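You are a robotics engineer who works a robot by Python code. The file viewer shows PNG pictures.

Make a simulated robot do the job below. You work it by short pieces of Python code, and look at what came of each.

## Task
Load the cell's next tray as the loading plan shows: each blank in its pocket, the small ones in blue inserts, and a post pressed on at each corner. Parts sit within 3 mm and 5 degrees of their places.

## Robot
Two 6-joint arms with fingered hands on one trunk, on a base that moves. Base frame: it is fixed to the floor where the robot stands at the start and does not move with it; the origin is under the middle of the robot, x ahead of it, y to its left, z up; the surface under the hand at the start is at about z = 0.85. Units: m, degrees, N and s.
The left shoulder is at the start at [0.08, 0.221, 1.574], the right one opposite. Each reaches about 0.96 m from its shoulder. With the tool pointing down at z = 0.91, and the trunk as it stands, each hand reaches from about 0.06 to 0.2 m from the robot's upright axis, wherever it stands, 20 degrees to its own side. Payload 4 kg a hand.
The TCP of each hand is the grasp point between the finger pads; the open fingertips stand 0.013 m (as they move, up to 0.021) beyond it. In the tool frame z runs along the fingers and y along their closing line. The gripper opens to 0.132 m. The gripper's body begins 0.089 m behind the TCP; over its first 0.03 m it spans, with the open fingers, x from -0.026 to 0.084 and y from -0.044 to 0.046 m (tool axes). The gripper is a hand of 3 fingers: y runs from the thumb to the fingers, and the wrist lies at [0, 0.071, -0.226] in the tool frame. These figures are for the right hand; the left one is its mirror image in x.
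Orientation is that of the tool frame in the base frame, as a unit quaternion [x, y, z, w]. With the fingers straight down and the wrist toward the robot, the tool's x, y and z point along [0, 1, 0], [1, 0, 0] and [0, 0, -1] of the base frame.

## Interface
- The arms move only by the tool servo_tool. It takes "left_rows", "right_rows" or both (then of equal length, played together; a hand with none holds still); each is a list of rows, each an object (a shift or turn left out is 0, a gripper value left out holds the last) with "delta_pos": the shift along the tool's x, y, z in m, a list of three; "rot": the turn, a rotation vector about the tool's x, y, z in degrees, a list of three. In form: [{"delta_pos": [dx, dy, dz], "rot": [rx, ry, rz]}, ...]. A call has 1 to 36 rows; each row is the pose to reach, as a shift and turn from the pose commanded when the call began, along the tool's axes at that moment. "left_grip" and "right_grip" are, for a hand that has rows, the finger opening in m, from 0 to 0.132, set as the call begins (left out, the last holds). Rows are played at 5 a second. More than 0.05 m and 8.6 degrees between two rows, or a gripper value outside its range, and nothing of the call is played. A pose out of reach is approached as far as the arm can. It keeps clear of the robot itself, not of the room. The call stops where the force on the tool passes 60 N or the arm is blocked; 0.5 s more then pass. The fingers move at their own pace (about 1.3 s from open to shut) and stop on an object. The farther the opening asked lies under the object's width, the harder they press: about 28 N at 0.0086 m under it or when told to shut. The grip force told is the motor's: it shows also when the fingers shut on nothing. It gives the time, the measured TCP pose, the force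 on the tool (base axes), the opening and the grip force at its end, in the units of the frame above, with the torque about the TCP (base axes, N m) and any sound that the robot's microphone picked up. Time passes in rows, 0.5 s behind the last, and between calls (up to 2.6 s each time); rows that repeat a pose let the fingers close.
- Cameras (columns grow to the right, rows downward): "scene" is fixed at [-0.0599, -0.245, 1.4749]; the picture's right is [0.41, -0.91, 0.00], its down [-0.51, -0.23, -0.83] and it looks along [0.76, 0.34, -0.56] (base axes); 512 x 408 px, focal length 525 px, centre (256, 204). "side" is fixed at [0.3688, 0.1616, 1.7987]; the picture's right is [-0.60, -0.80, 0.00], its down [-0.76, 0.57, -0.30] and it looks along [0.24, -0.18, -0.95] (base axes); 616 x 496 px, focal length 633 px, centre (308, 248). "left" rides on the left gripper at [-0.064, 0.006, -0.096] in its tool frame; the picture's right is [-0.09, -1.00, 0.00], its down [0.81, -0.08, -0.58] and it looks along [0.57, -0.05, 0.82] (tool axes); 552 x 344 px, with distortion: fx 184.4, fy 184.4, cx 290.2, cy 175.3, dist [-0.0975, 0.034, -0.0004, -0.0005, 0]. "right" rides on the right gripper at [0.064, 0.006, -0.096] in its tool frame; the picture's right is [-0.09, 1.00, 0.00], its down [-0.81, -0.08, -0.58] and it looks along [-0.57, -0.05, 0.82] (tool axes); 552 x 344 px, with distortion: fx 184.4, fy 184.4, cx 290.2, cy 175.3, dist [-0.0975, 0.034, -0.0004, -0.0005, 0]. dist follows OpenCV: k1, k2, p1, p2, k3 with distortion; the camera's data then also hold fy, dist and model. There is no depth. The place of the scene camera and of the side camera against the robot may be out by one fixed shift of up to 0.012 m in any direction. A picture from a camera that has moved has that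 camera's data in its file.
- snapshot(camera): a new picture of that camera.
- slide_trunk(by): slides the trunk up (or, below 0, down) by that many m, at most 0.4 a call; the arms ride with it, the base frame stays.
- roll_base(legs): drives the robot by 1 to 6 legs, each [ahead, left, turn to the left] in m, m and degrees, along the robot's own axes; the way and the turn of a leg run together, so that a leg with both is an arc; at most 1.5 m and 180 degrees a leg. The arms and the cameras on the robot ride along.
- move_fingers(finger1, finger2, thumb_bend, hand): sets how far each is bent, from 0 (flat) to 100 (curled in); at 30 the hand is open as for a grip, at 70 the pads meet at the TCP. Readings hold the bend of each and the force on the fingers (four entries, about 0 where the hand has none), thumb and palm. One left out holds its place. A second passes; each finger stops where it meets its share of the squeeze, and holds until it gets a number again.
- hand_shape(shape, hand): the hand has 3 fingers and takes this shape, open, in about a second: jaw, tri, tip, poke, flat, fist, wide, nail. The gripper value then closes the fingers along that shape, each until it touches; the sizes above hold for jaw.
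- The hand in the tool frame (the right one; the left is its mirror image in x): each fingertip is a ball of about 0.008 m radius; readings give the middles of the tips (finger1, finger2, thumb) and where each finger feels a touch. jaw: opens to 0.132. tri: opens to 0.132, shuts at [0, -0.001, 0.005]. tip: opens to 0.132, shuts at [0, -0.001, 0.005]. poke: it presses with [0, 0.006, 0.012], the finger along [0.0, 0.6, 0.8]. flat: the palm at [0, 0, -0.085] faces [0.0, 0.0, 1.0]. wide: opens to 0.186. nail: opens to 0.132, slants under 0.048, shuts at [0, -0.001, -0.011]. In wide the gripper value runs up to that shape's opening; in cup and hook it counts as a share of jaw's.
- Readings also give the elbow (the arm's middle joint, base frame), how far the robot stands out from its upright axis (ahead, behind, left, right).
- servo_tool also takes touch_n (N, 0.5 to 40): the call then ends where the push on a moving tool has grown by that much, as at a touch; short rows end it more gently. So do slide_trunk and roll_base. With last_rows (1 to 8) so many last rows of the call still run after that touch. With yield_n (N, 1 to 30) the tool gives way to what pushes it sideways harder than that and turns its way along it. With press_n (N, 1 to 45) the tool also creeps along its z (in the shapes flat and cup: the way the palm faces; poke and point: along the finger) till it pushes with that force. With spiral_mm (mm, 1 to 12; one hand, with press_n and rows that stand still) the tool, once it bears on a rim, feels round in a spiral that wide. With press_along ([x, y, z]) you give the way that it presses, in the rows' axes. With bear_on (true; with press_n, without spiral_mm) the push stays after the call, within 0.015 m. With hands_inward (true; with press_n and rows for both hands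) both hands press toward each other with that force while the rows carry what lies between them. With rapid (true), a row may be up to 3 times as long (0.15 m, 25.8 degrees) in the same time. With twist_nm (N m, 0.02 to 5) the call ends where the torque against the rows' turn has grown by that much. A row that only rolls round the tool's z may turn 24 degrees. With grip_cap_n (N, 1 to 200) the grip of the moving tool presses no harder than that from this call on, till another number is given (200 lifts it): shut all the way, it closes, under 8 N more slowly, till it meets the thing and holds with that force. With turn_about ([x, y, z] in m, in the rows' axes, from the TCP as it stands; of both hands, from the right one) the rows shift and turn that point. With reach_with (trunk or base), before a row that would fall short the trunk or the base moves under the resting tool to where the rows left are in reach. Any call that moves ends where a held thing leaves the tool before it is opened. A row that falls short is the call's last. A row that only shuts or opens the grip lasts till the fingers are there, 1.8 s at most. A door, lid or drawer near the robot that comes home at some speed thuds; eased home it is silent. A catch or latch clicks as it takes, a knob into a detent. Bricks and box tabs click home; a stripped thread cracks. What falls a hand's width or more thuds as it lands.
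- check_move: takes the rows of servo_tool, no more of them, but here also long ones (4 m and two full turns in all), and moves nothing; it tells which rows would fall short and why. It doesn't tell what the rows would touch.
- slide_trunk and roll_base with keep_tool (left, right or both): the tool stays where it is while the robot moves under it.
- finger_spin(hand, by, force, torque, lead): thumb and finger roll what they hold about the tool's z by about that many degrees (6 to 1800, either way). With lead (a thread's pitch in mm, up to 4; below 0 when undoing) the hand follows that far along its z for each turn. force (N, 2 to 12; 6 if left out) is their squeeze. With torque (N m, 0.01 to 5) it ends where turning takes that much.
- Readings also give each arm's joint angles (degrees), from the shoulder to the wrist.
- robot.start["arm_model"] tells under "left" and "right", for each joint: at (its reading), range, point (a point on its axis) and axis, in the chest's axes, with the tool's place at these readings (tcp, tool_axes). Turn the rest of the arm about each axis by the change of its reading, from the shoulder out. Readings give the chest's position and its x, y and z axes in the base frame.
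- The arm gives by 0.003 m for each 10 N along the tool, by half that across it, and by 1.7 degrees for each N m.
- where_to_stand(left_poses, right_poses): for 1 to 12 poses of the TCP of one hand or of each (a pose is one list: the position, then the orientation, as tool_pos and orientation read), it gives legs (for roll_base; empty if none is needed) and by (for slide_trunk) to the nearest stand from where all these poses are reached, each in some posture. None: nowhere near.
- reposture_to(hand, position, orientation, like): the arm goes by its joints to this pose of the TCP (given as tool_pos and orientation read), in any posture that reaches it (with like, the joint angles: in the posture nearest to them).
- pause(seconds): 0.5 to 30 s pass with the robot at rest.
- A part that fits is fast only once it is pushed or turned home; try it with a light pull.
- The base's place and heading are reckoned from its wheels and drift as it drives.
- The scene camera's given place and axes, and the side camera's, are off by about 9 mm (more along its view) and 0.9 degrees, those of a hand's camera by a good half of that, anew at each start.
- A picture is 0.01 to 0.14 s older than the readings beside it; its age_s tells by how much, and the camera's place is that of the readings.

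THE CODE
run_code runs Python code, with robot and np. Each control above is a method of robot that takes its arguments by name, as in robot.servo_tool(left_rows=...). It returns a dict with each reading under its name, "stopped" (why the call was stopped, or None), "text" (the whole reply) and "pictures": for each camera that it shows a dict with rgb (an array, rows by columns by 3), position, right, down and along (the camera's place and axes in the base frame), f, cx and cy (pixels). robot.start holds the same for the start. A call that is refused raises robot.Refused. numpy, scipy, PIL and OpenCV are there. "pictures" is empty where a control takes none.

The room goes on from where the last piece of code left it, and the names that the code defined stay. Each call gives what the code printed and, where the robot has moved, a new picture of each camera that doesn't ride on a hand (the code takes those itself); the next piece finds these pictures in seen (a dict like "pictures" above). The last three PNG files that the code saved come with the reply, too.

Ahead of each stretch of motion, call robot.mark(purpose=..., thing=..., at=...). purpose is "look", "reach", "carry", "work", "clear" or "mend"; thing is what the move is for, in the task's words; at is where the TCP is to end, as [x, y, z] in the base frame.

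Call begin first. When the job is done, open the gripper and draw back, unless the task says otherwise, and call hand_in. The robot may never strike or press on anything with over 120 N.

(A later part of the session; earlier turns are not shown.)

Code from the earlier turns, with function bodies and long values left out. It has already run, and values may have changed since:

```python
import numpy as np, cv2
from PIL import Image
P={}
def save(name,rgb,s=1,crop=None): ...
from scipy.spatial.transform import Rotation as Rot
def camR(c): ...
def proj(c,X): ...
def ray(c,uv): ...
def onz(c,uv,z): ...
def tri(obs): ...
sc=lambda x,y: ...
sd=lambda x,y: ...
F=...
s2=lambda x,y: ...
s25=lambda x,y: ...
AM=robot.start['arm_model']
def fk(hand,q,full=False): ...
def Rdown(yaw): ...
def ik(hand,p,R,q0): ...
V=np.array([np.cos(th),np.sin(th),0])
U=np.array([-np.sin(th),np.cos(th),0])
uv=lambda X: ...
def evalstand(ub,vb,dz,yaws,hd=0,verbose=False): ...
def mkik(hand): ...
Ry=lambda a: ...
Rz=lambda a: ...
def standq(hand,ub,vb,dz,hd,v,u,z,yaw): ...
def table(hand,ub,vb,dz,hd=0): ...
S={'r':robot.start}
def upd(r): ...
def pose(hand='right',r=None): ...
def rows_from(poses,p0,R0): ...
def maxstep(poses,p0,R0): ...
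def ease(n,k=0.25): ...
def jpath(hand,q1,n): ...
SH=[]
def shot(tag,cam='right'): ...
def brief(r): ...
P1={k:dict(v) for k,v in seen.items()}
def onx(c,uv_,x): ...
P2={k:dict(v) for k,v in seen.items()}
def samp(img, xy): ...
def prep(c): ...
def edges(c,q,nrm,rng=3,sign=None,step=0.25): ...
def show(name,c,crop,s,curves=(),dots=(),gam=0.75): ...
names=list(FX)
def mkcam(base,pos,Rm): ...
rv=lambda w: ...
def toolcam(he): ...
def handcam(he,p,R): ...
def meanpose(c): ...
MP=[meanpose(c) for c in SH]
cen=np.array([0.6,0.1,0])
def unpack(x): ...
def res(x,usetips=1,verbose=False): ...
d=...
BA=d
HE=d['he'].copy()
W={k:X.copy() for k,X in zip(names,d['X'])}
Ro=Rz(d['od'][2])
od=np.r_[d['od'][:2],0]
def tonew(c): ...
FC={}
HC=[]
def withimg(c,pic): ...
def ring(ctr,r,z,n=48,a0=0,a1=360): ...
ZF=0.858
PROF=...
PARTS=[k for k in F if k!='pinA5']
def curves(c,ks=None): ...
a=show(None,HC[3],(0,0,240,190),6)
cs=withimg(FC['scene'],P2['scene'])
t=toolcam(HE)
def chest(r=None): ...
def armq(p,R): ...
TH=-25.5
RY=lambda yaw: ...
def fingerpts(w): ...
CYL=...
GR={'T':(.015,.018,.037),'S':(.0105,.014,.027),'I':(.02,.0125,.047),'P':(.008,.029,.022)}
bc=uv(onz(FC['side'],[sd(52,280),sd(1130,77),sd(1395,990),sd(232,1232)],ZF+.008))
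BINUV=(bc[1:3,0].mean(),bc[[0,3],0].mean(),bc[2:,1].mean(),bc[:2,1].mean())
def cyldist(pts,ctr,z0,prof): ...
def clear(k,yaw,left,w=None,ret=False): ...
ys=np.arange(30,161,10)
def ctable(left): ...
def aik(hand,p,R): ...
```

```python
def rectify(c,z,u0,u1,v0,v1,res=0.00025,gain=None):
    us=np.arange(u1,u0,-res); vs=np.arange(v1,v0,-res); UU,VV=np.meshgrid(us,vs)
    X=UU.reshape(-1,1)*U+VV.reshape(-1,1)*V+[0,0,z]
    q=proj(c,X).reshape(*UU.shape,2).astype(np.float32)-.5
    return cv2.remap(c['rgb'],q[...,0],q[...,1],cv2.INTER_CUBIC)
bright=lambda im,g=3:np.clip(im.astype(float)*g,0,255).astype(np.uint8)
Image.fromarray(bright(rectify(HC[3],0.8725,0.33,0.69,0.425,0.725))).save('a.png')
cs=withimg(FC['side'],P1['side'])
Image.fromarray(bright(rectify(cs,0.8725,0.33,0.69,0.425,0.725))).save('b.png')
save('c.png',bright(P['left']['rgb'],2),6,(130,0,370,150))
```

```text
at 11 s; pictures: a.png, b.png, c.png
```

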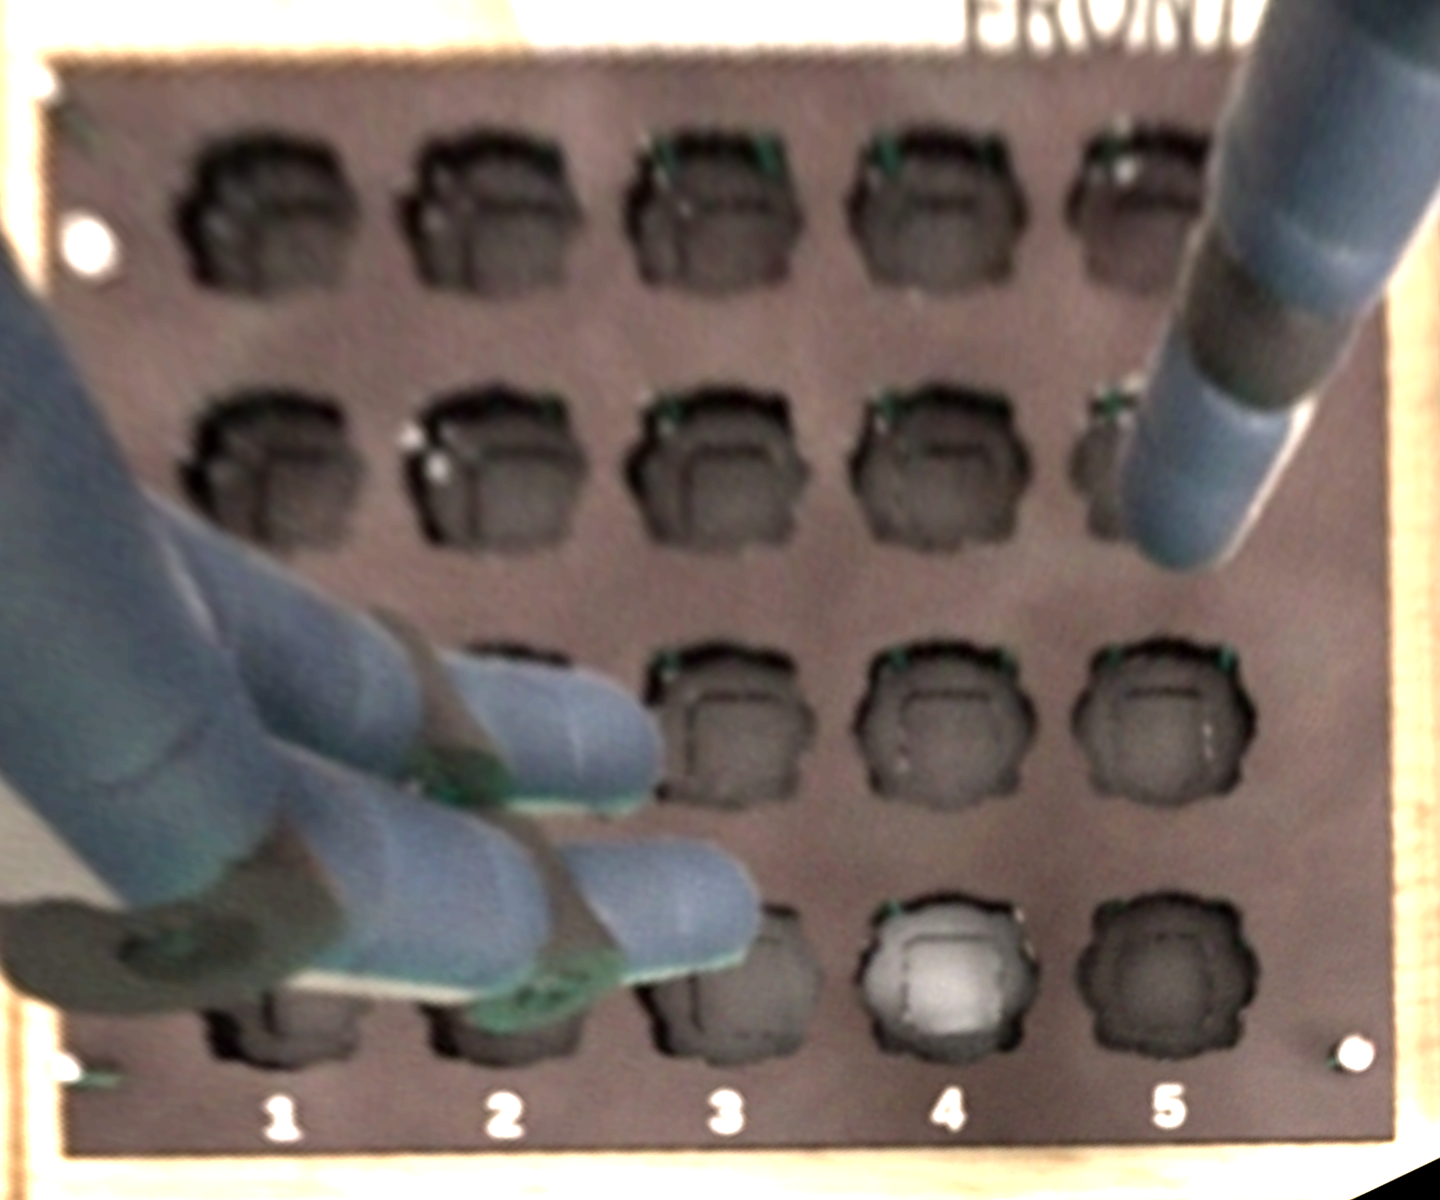

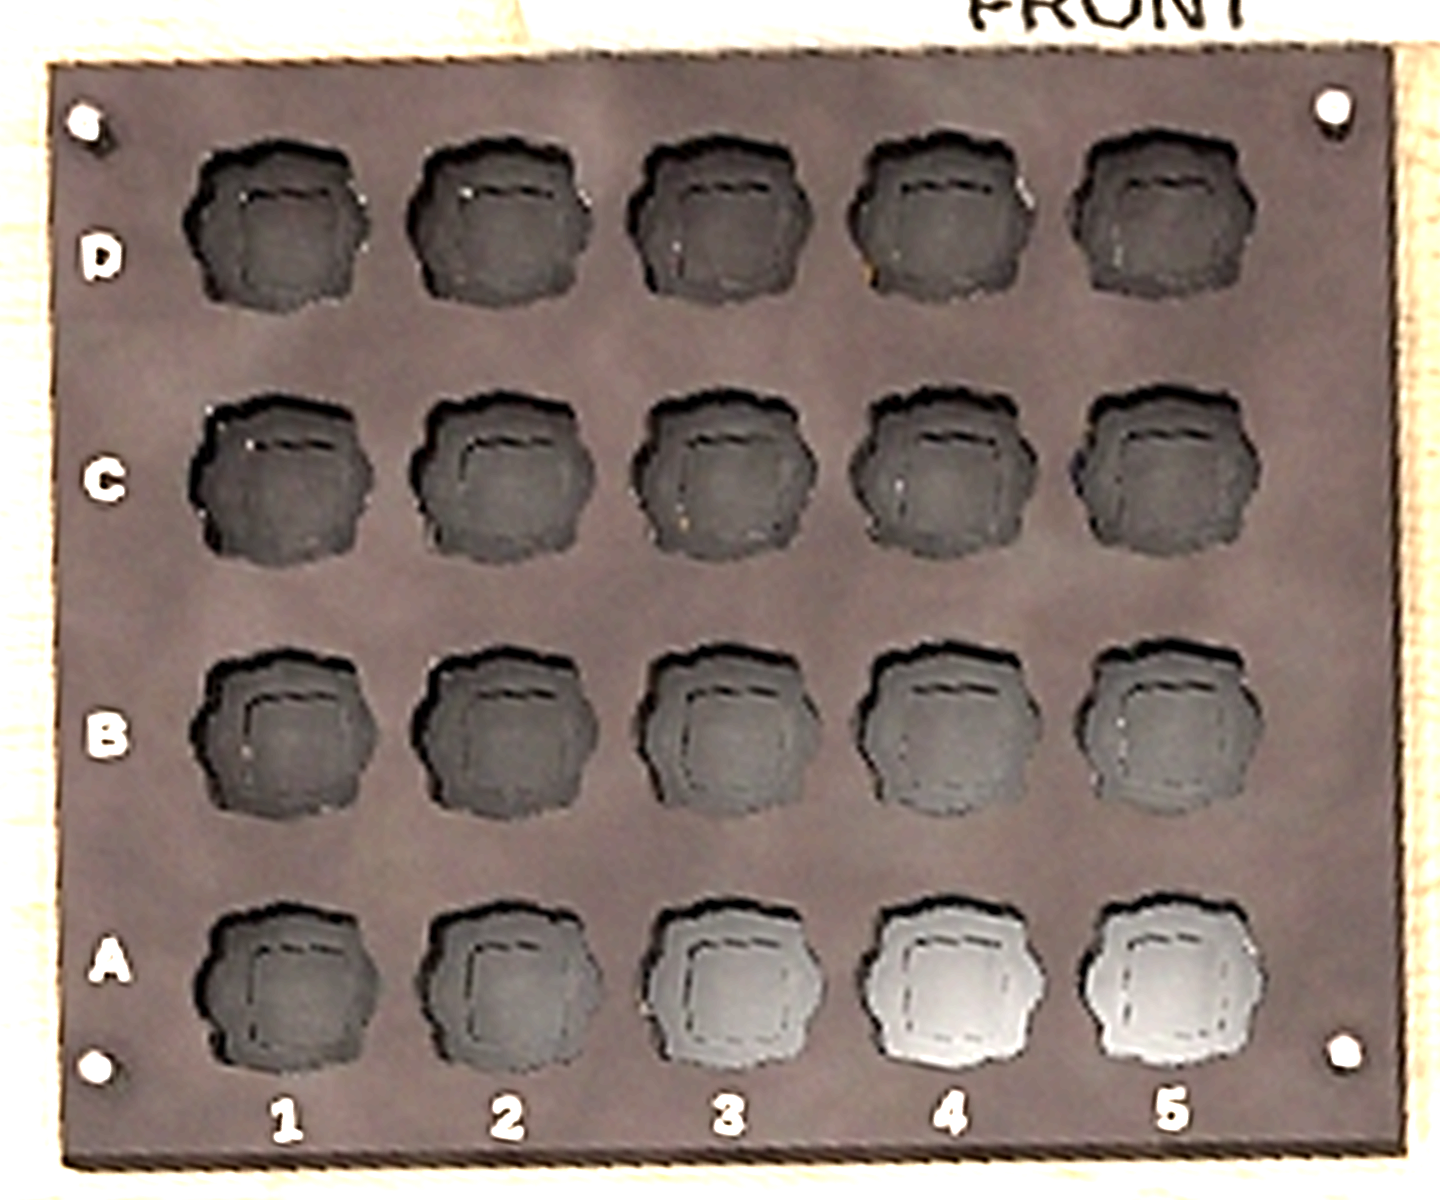

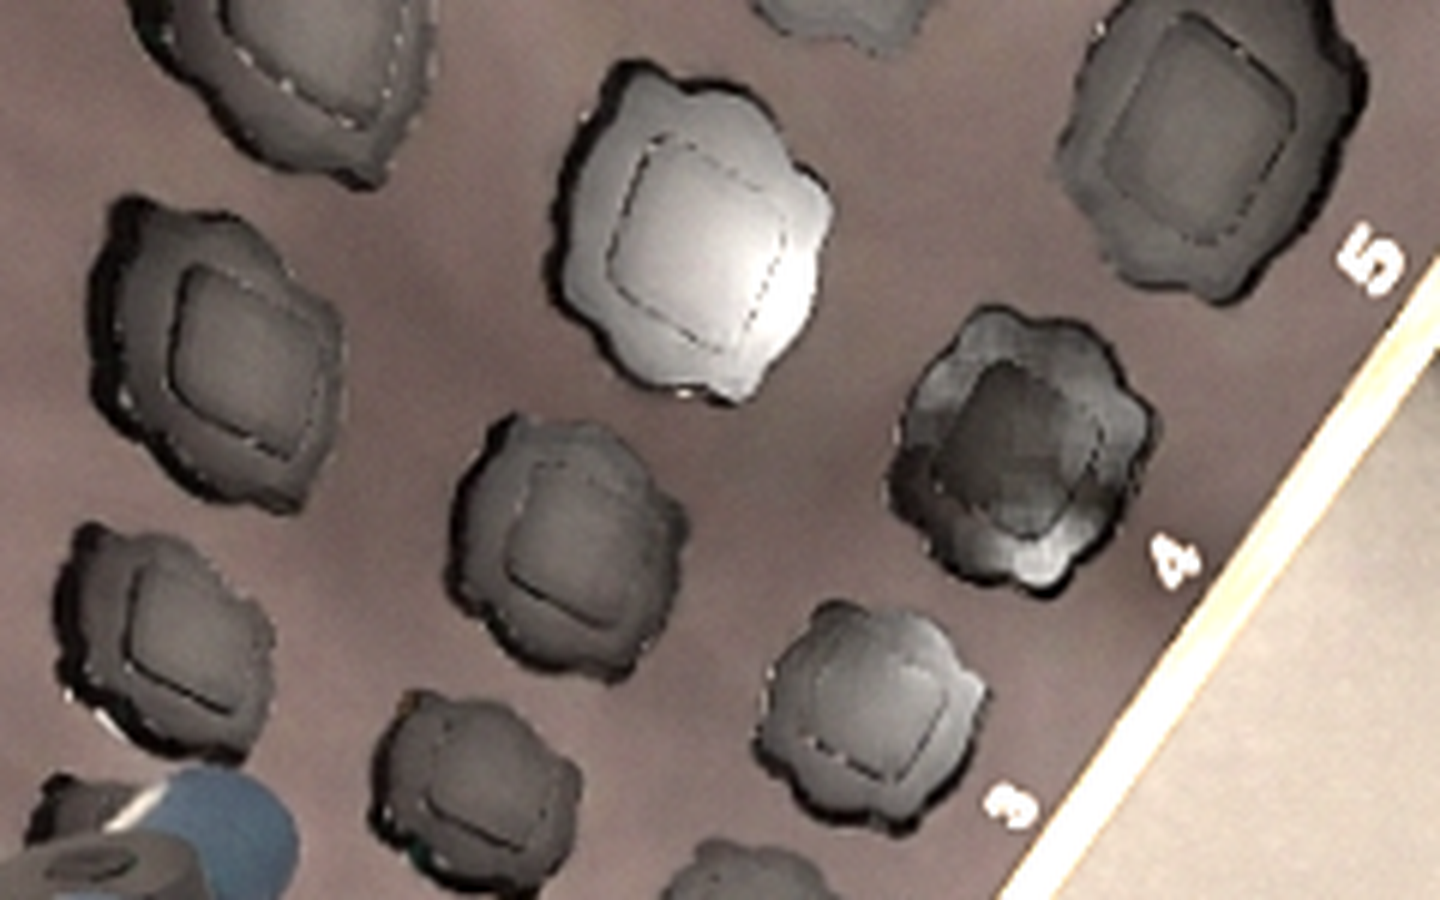

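```python
from scipy.spatial.transform import Slerp
from scipy.ndimage import gaussian_filter1d
def path(p0,R0,way,R1=None,v=0.04,rnd=0.012,turn=(0,1),wmax=7.0,slow0=0.008,slow1=0.006,acc=0.013):
    """rows through the waypoints, corners rounded, speeding up and slowing down"""
    Pn=np.array([p0]+list(way)); L=np.r_[0,np.cumsum(np.linalg.norm(np.diff(Pn,axis=0),axis=1))]
    N=max(int(L[-1]/0.0005),20); s=np.linspace(0,L[-1],N); Q=np.c_[[np.interp(s,L,Pn[:,i]) for i in range(3)]].T
    if len(way)>1 and rnd>0:
        ext=np.vstack([2*Q[0]-Q[:0:-1],Q,2*Q[-1]-Q[-2::-1]]); Q=gaussian_filter1d(ext,rnd/(s[1]-s[0]),axis=0)[N-1:2*N-1]
    s=np.r_[0,np.cumsum(np.linalg.norm(np.diff(Q,axis=0),axis=1))]
    R1=R0 if R1 is None else R1; w=Rot.from_matrix(R0.T@R1).as_rotvec(); ang=np.degrees(np.linalg.norm(w))
    f=np.clip((s/s[-1]-turn[0])/(turn[1]-turn[0]),0,1); f=0.5*f+0.5*(3*f*f-2*f**3)
    vel=np.minimum(v,np.minimum(np.sqrt(slow0**2+2*acc*s),np.sqrt(slow1**2+2*acc*(s[-1]-s))))
    dt=np.maximum(np.diff(s)/vel[1:],np.diff(f)*ang/wmax); T=np.r_[0,np.cumsum(dt)]; n=max(int(np.ceil(T[-1])),1)
    tt=np.arange(1,n+1)/n*T[-1]
    return [(np.array([np.interp(t,T,Q[:,i]) for i in range(3)]),R0@rv(w*np.interp(t,T,f))) for t in tt]
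def go(way,R1=None,base=None,grip=None,hold=0,pk={},quiet=False,**kw):
    p0,R0=base or pose(); ps=path(p0,R0,way,R1,**pk); ps+=[ps[-1]]*hold
    mm=min(armq(p,R)[1] for p,R in ps)
    if mm<0: raise Exception('joint margin %.1f'%mm)
    if grip is not None: kw['right_grip']=float(grip)
    r=upd(robot.servo_tool(right_rows=rows_from(ps,p0,R0),**kw))
    if not quiet: print('rows',len(ps),'margin %.0f'%mm,'err',((pose()[0]-ps[-1][0])*1000).round(1),np.degrees(Rot.from_matrix(pose()[1]@ps[-1][1].T).as_rotvec()).round(2)); brief(r)
    return r
def mark(purpose,thing,at): robot.mark(purpose=purpose,thing=thing,at=[round(float(x),4) for x in at])
NAME={'T':'tall brass blank','L':'aluminium blank','M':'setting master','I':'blue insert','S':'small brass blank','P':'stacking post'}
YC={'T':.0009,'L':.0009,'M':.0009,'I':.0006,'S':.0014,'P':.0019}
def gpos(k,yaw,ctr=None):
    c=W[k] if ctr is None else ctr
    return np.r_[c[:2],ZF+GR[k[0]][1]+.005]-RY(yaw)[:,1]*YC[k[0]]
k='L1'; yaw=115; g=gpos(k,yaw)
mark('reach',NAME[k[0]],g)
go([np.r_[g[:2],0.96]+U*0.02,np.r_[g[:2],0.925]],RY(yaw),grip=0.041)
c=shot('hover L1'); cc=handcam(HE,*meanpose(c)); cc['rgb']=c['rgb']
show('a.png',cc,(0,0,552,344),2.7,curves(cc)); print(c['tips'])
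```

```text
rows 9 margin 7 err [-0.3 -0.3 -0.5] [ 0.    0.11 -0.07]
t 13.6 stop None p [ 0.5862 -0.0327  0.9245] F [0.0, 0.6, -0.3] M [0.02, -0.03, 0.03] w 0.0407 gf 0.1 ff [0.0, 0.0, 0.1, 0.0, 0.0, 0.1]
[[ 0.0123  0.0279  0.0045]
 [-0.0115  0.0287  0.0049]
 [ 0.0005 -0.0287  0.0038]]
at 14 s; pictures: scene, side, a.png
```

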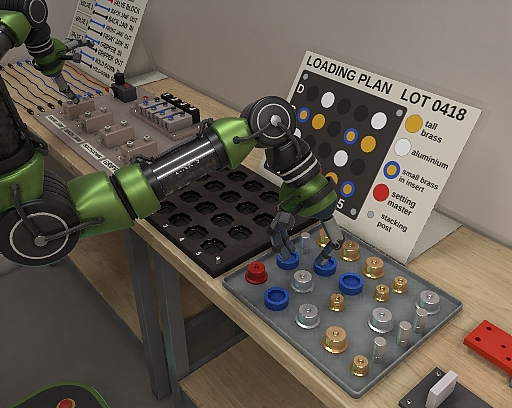

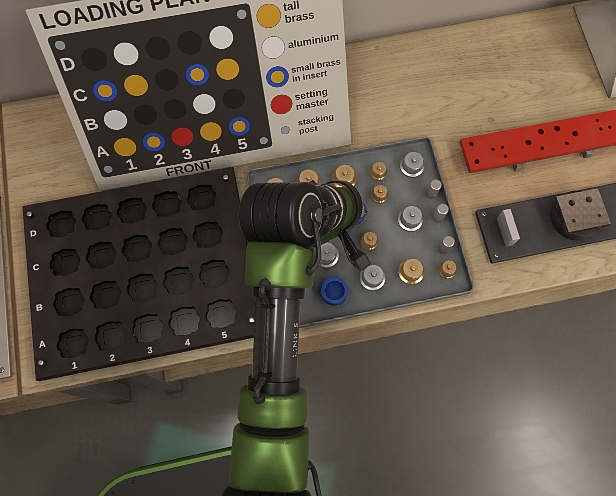

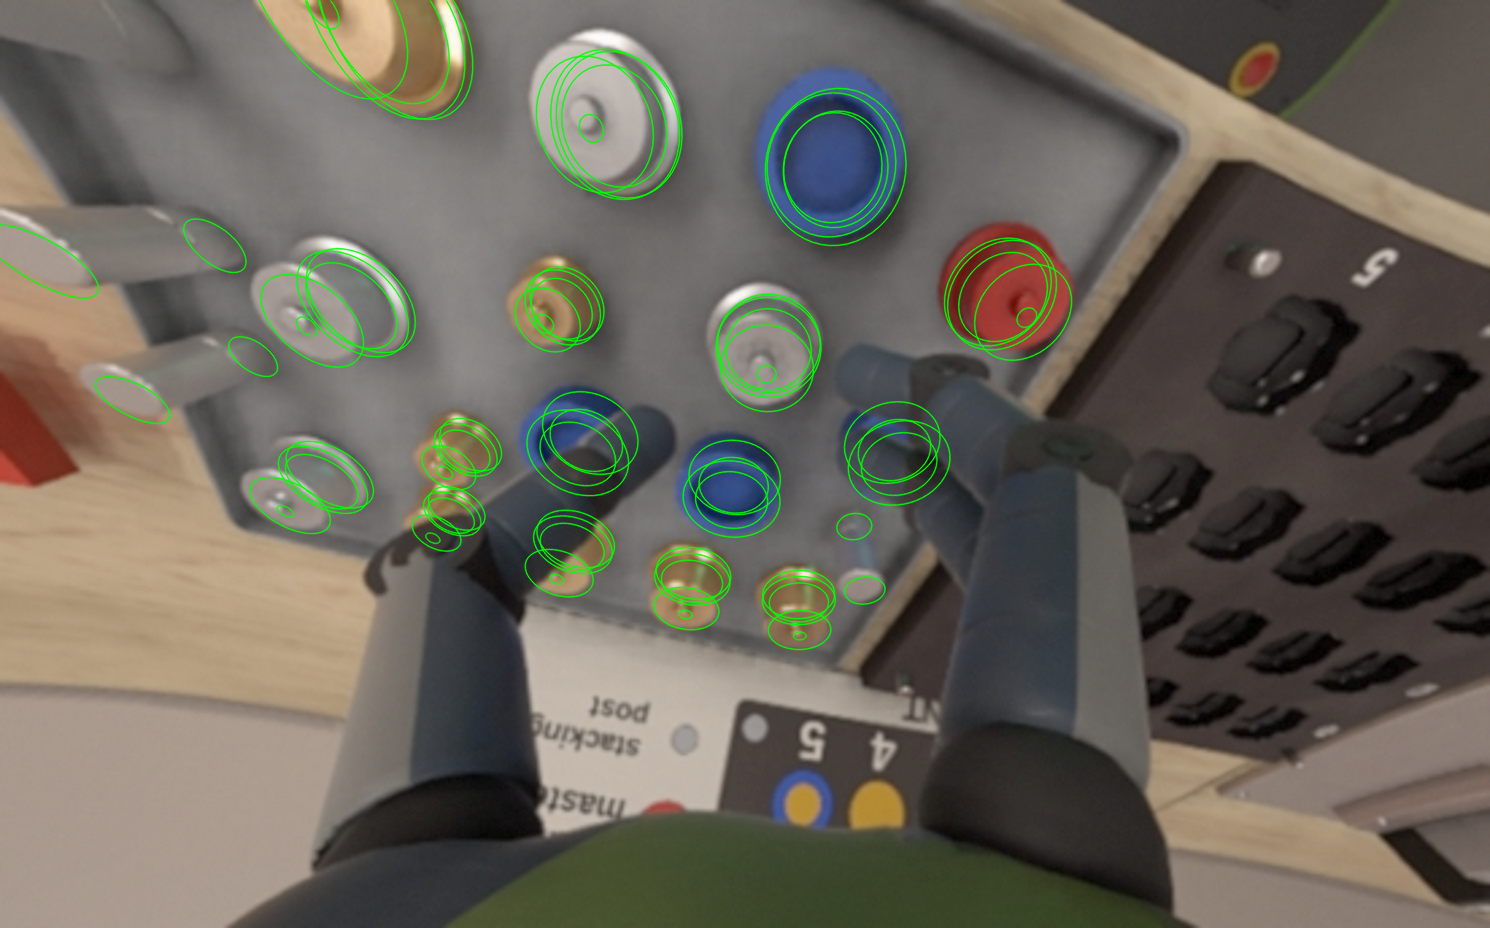

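```python
show('a.png',c,(170,0,410,160),6.5,gam=1)
show('b.png',c,(0,0,240,210),6,gam=1)
show('c.png',c,(400,50,552,200),8,gam=0.55)
```

```text
at 14 s; pictures: a.png, b.png, c.png
```

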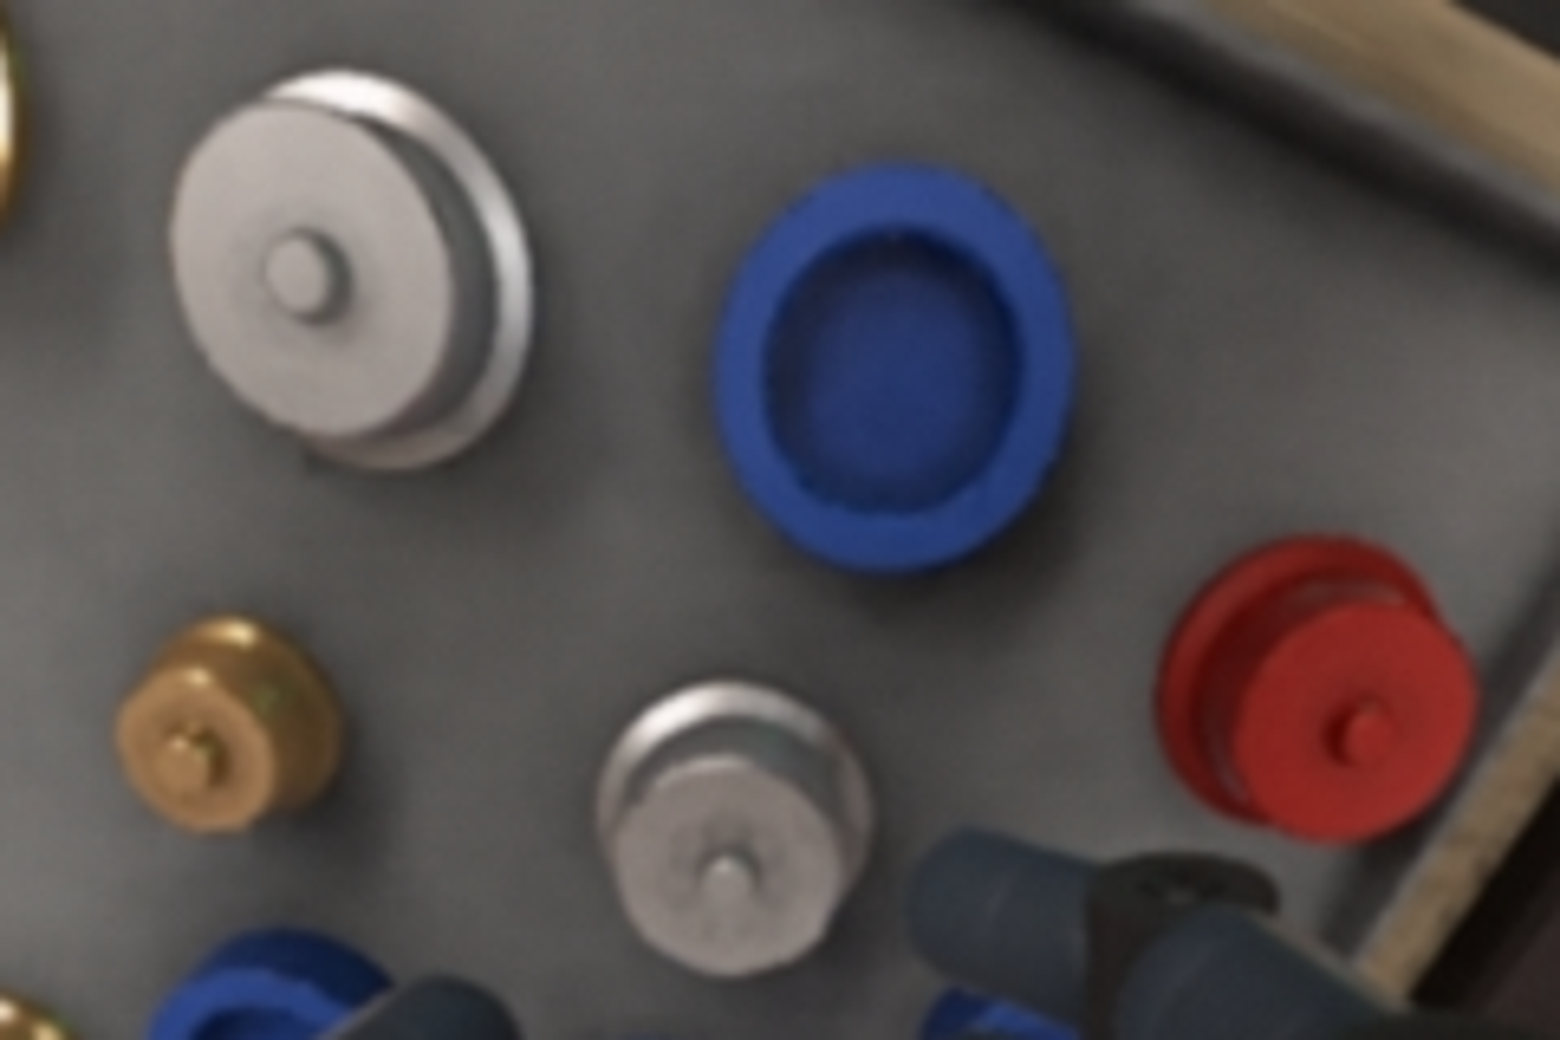

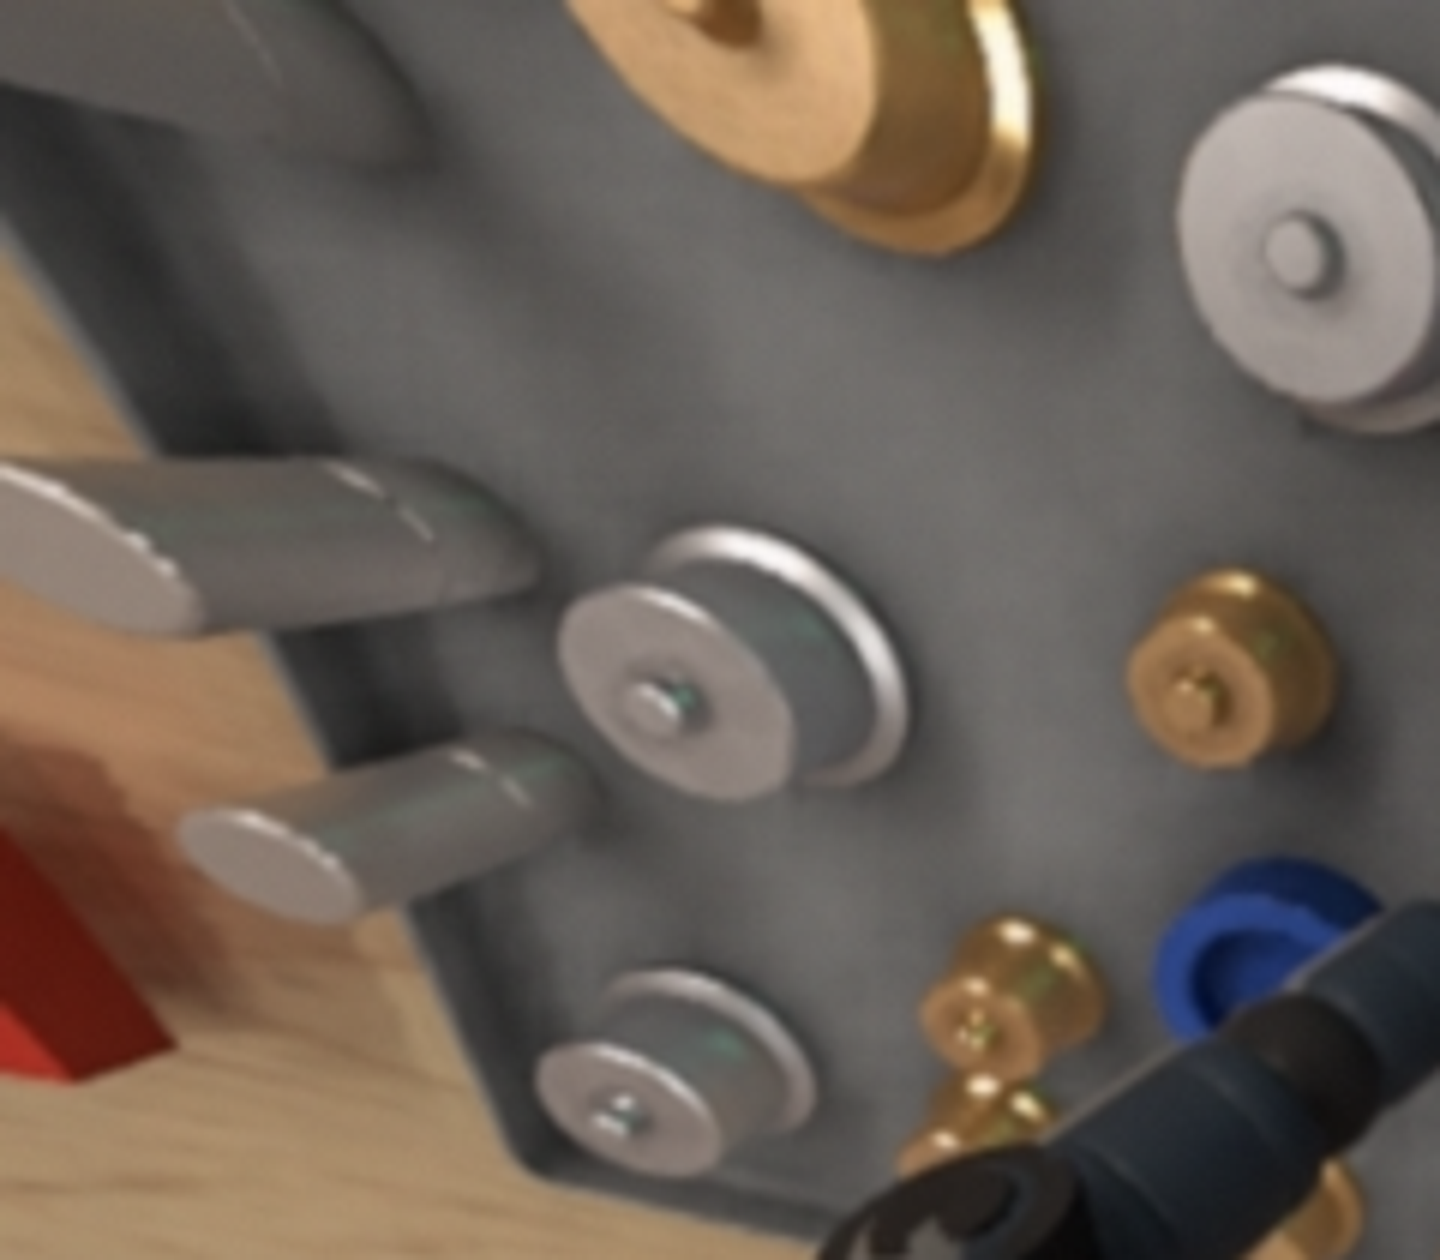

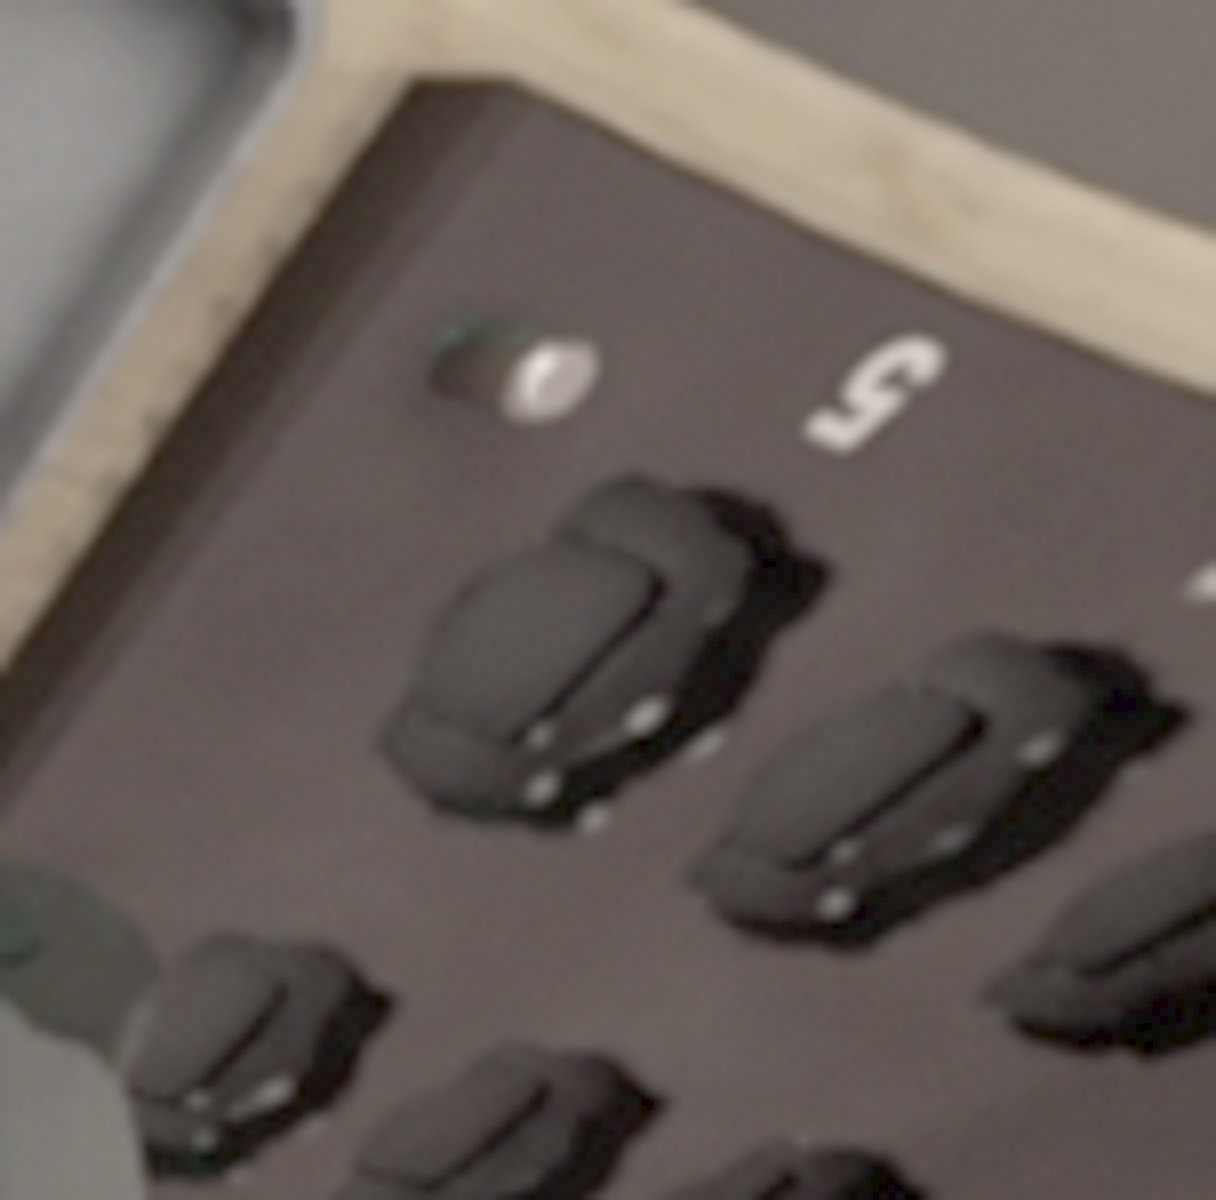

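```python
# ---------- parameters
M_={'he':HE.copy(),'od':np.zeros(3),'fc_scene':np.zeros(6),'fc_side':np.zeros(6),
    'tray':np.array([*((W['A5']+W['D5'])/2+U*0.1105)[:2],0.8725,np.radians(TH+0.7)]),'pitch':np.array([0.0553,0.0635]),
    'shape':np.array([0.0214,0.0003,0.0,0.0,0.0009,0,0]),'pin':np.array([0.155,0.1175,0.010,0.0038]),'rim':np.array([0.1675,0.1675,0.1375,0.1375]),'zf':np.array([ZF])}
RINGS={'T':['Ttop','Tfl'],'L':['Ltop','Lfl'],'M':['Mtop','Mfl'],'S':['Stop','Sfl'],'I':['Itop','Iin','Ibot'],'P':['Ptop']}
for t in 'TLM': M_[t+'top']=np.array([.015,.022]); M_[t+'fl']=np.array([.0195,.002])
M_.update(Stop=np.array([.0105,.017]),Sfl=np.array([.013,.002]),Itop=np.array([.02,.015]),Iin=np.array([.014,.015]),Ibot=np.array([.02,0.]),Ptop=np.array([.008,.039]))
for k in PARTS: M_[k]=W[k][:2].copy()
HARM=[2,4,6,8,10,12]
def trayR(m): return Rz(m['tray'][3])    # local x = towards the back, y = to the left
def pocket(m,name):
    if name.startswith('pin'): l=[m['pin'][1]*(1 if name[3]=='D' else -1),m['pin'][0]*(1 if name[4]=='1' else -1),0]
    else: l=[('ABCD'.index(name[0])-1.5)*m['pitch'][1],(3-int(name[1]))*m['pitch'][0],0]
    return m['tray'][:3]+trayR(m)@l
def prad(m,a): return m['shape'][0]+sum(m['shape'][1+i]*np.cos(h*a) for i,h in enumerate(HARM))
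POCK=[r+str(i) for r in 'ABCD' for i in range(1,6)]; PINS=['pinA1','pinA5','pinD1','pinD5']
LOC={k:'bin' for k in PARTS}
def camof(m,s):
    if s['cam']!='right':
        e=m['fc_'+s['cam']]; b=FC[s['cam']]; return mkcam(b,b['position']+e[:3],camR(b)@rv(e[3:]).T)
    p,R=toolof(m,s); return handcam(m['he'],p,R)
def toolof(m,s):
    dp=m['dp%d'%s['id']]; p,R=s['mp']; p=p+dp[:3]; R=rv(dp[3:])@R
    if s.get('old'):
        Ro_=Rz(BA['od'][2]+m['od'][2]); p=Ro_@(p-cen)+cen+np.r_[BA['od'][:2]+m['od'][:2],0]; R=Ro_@R
    return p,R
def partbase(m,s,k):
    if s['loc'][k]=='bin': return np.r_[m[k],m['zf'][0]]
    return m[k+'@']
def handballs(s):
    f=fingerpts(s['w']); ex=[]
    for x,sg in((.012,1),(-.012,1),(0,-1)):
        for a in np.linspace(0,1,6): ex.append([x,sg*(.057-.022*a),-.046-.04*a,.012])
    ex+=[[.018,.057,-.046,.012],[.008,-.057,-.046,.012],[.017,s['w']/2+.02,-.012,.009]]
    f=np.vstack([f,ex]); f[:,3]+=0.002
    if s.get('held'):
        k=s['held']; R_,h,_=GR[k[0]]; H=CYL[k[0]][-1][2]; rr=max(x[0] for x in CYL[k[0]])
        f=np.vstack([f]+[[0,YC[k[0]],.005+h-z,rr+0.003] for z in np.linspace(0.002,H-.004,4)])
    return f
def visible(m,s,c,X,own=None):
    C=c['position']; D=X-C; L=np.linalg.norm(D,axis=1); d=D/L[:,None]; ok=(d@c['along']>0.5)
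    q=proj(c,X); H,W_=s['rgb'].shape[:2]; ok&=(q[:,0]>4)&(q[:,0]<W_-4)&(q[:,1]>4)&(q[:,1]<H-4)
    if s['cam']=='right':
        ok&=q[:,1]<295
        p,R=toolof(m,s); f=handballs(s); B_=f[:,:3]@R.T+p-C
        ok&=(np.linalg.norm(np.cross(d[:,None],B_[None]),axis=2)>f[:,3]).all(1)
    for k in PARTS:
        if s['loc'][k]=='hand': continue
        b=partbase(m,s,k)
        if np.min(np.linalg.norm(X[:,:2]-b[:2],axis=1))>0.12: continue
        for R_,za,zb in CYL[k[0]][:2]:
            mg=0.002 if k!=own else (-0.0008 if k[0]=='I' or zb<.006 else 0.001)
            for z in np.linspace(za,zb,5):
                t=(b[2]+z-C[2])/d[:,2]; Y=C+d*t[:,None]
                ok&=~((b[2]+z>X[:,2]+(0.003 if k==own else -0.001))&(np.linalg.norm(Y[:,:2]-b[:2],axis=1)<R_+mg))
    return ok
def curve_edges(m,s,c,Xf,par,rng,own=None,sign=None,thr=6):
    X=Xf(par); ok=visible(m,s,c,X,own)
    if ok.sum()<3: return None
    X=X[ok]; q=proj(c,X); tg=proj(c,Xf(par[ok]+1e-3))-q; tg/=np.linalg.norm(tg,axis=1,keepdims=True); n=np.c_[tg[:,1],-tg[:,0]]
    e,st=edges(s,q,n,rng,sign); g=st>thr
    if g.sum()<3: return None
    # px per metre across the curve
    t3=Xf(par[ok]+1e-3)-X; n3=np.c_[t3[:,1],-t3[:,0],0*t3[:,0]]; n3/=np.linalg.norm(n3,axis=1,keepdims=True)
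    sc_=np.abs(((proj(c,X+n3*1e-4)-q)*n).sum(1))/1e-4
    return e[g],sc_[g]
def observe(m,s,rng=2,parts=True,tray=True,maxd=0.32):
    c=camof(m,s); O=[]; hand=s['cam']=='right'
    near=lambda X:(not hand) or np.linalg.norm(X-c['position'])<maxd+max(0,c['position'][2]-1.05)
    if parts:
        for k in PARTS:
            if s['loc'][k]=='hand' or (s['loc'][k]!='bin' and k+'@' not in m): continue
            b=partbase(m,s,k)
            if not near(b): continue
            for rn in RINGS[k[0]]:
                if s['loc'][k]!='bin' and rn[1:] in('fl','bot'): continue
                r_,z=m[rn]; o=curve_edges(m,s,c,lambda a:np.c_[b[0]+r_*np.cos(a),b[1]+r_*np.sin(a),b[2]+z+0*a],np.linspace(0,2*np.pi,32 if hand else 16,endpoint=False),rng,k)
                if o: O.append(('ring',k,rn,*o))
    if tray:
        Rt=trayR(m)
        for k in POCK:
            b=pocket(m,k)
            if not near(b) or k in s['loc'].values(): continue
            o=curve_edges(m,s,c,lambda a:b+np.c_[prad(m,a)*np.cos(a),prad(m,a)*np.sin(a),0*a]@Rt.T,np.linspace(0,2*np.pi,48 if hand else 24,endpoint=False),rng,sign=np.array([1.0,-0.25,-0.2])*TSIGN,thr=2.0)
            if o: O.append(('pock',k,None,*o))
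        for k in PINS:
            b=pocket(m,k)+[0,0,m['pin'][2]]
            if not near(b) or k in s['loc'].values(): continue
            o=curve_edges(m,s,c,lambda a:b+m['pin'][3]*np.c_[np.cos(a),np.sin(a),0*a],np.linspace(0,2*np.pi,14,endpoint=False),rng,sign=-np.ones(3)/1.7*TSIGN)
            if o: O.append(('pin',k,None,*o))
        cl=Rt.T@(c['position']-m['tray'][:3])
        for i,(ax,sg) in enumerate(((1,1),(1,-1),(0,1),(0,-1))):
            if cl[ax]*sg>m['rim'][i]-0.005: continue
            def Xf(a):
                l=np.zeros((len(a),3)); l[:,ax]=sg*m['rim'][i]; l[:,1-ax]=a; return m['tray'][:3]+l@Rt.T
            par=np.linspace(-1,1,30)*(m['rim'][2 if ax==1 else 0]-0.008); par=par[[near(x) for x in Xf(par)]]
            if len(par)<3: continue
            o=curve_edges(m,s,c,Xf,par,rng,thr=15)
            if o: O.append(('rim',i,(ax,sg),*o))
    c0=mkcam(c,np.zeros(3),np.eye(3))
    s['obs']=[(a,b,cc_,e,w,ray(c0,e)) for a,b,cc_,e,w in O]
TSIGN=1
def sres(m,s):
    c=camof(m,s); C=c['position']; Rm=camR(c); Rt=trayR(m); out=[]
    for kind,k,x,e,w,d0 in s['obs']:
        d=d0@Rm
        if kind=='ring': b=partbase(m,s,k)+[0,0,m[x][1]]
        elif kind=='pock': b=pocket(m,k)
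        elif kind=='pin': b=pocket(m,k)+[0,0,m['pin'][2]]
        else: b=m['tray'][:3]
        Y=C-b+d*((b[2]-C[2])/d[:,2])[:,None]
        if kind=='ring': r_=np.hypot(Y[:,0],Y[:,1])-m[x][0]
        elif kind=='pin': r_=np.hypot(Y[:,0],Y[:,1])-m['pin'][3]
        elif kind=='pock': l=Y@Rt; r_=np.hypot(l[:,0],l[:,1])-prad(m,np.arctan2(l[:,1],l[:,0]))
        else: r_=(Y@Rt)[:,x[0]]*x[1]-m['rim'][k]
        out.append(r_*w)
    return np.concatenate(out) if out else np.zeros(0)
def solve(m,keys,fun,nit=6):
    """Gauss-Newton with Huber-like weights; fun(m)-> list of (depkeys, callable, robust scale, sigma)"""
    off=np.cumsum([0]+[len(m[k]) for k in keys]); n=off[-1]
    for it in range(nit):
        Hh=np.zeros((n,n)); g=np.zeros(n)
        for dep,f,cs,sig in fun:
            r0=np.atleast_1d(f(m))
            if not len(r0): continue
            w=(1/(1+(r0/cs)**2) if cs else np.ones(len(r0)))/sig**2
            cols=[];J=[]
            for i,k in enumerate(keys):
                if k not in dep: continue
                for j in range(len(m[k])):
                    o=m[k][j]; m[k][j]=o+1e-6; J.append((f(m)-r0)/1e-6); m[k][j]=o; cols.append(off[i]+j)
            if not cols: continue
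            J=np.array(J); Hh[np.ix_(cols,cols)]+=(J*w)@J.T; g[cols]+=(J*w)@r0
        dx=-np.linalg.solve(Hh+np.eye(n)*1e2,g)
        for i,k in enumerate(keys): m[k]+=dx[off[i]:off[i+1]]
        if np.abs(dx).max()<2e-5: break
    sg=np.sqrt(np.diag(np.linalg.inv(Hh+np.eye(n)*1e2)))
    return {k:sg[off[i]:off[i+1]] for i,k in enumerate(keys)}
def prior(k,val,sig): val=np.array(val,float).copy(); sig=np.array(sig,float); return ({k},lambda m:(m[k]-val)/sig,None,1)
def shotterms(s,sig=1.0):
    dep={'zf','tray','pitch','shape','pin','rim'}|{o[1] for o in s['obs'] if o[0]=='ring'}|{o[1]+'@' for o in s['obs'] if o[0]=='ring'}|{o[2] for o in s['obs'] if o[0]=='ring'}
    T=[]
    if s['cam']=='right':
        dk='dp%d'%s['id']; dep|={'he',dk}|({'od'} if s.get('old') else set()); T.append(prior(dk,np.zeros(6),[.0008]*3+[np.radians(.12)]*3))
    else: dep|={'fc_'+s['cam']}
    return T+[(dep,lambda m:sres(m,s),0.5,sig)]
def reg(s,held=None):
    s['id']=len(REG); REG.append(s); s['loc']=dict(LOC); s['held']=held
    if s['cam']=='right': s['mp']=meanpose(s); M_['dp%d'%s['id']]=np.zeros(6)
    return s
REG=[]
for i,s in enumerate(SH):
    reg(s); s['old']=i<2
    if i<4: M_['dp%d'%i]=BA['dp'][i].copy()
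FS=[reg(dict(cam='scene',rgb=P2['scene']['rgb'])),reg(dict(cam='side',rgb=P1['side']['rgb']))]
# start the new shot from a few hand-picked points
pp=dict(L2=(587,113),S3=(539,315),L1=(762,364),M=(1025,305),L3=(297,317),L4=(279,501),S2=(440,464),T2=(682,609),T1=(795,630),P1=(860,585),P2=(125,391),I4=(829,149),I2=(727,490),pinA5=(1265,262))
s=SH[4]; solve(M_,['dp4'],[({'dp4'},lambda m:(proj(camof(m,s),np.array([W[k] for k in pp]))-np.array(list(pp.values()))/2.7).ravel(),None,1)])
print(M_['dp4'][:3]*1000,np.degrees(M_['dp4'][3:]))
def view(name,s,crop=None,sc_=2.7,gam=0.7):
    H,W_=s['rgb'].shape[:2]
    return show(name,s,crop or (0,0,W_,H),sc_,dots=[o[3] for o in s['obs']],gam=gam)
import time; t0=time.time()
for s in REG[:5]+FS[1:]+FS[:1]:
    observe(M_,s,2.5 if s['cam']=='right' else 1.5,tray=s is not FS[0]); r_=sres(M_,s); print(s['id'],len(r_),np.median(np.abs(r_)))
view('a.png',REG[4]); view('b.png',REG[3]); print(time.time()-t0)
```

```text
[4.0891 1.2909 0.5781] [-0.0434  0.3003 -0.1565]
0 294 0.5322617058009855
1 777 0.7693970419275822
2 907 0.7379114866411837
3 563 0.9413143037003558
4 788 0.7995135816535912
6 771 0.46579902153124564
5 532 0.48480163931440357
4.697086811065674
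at 14 s; pictures: a.png, b.png
```

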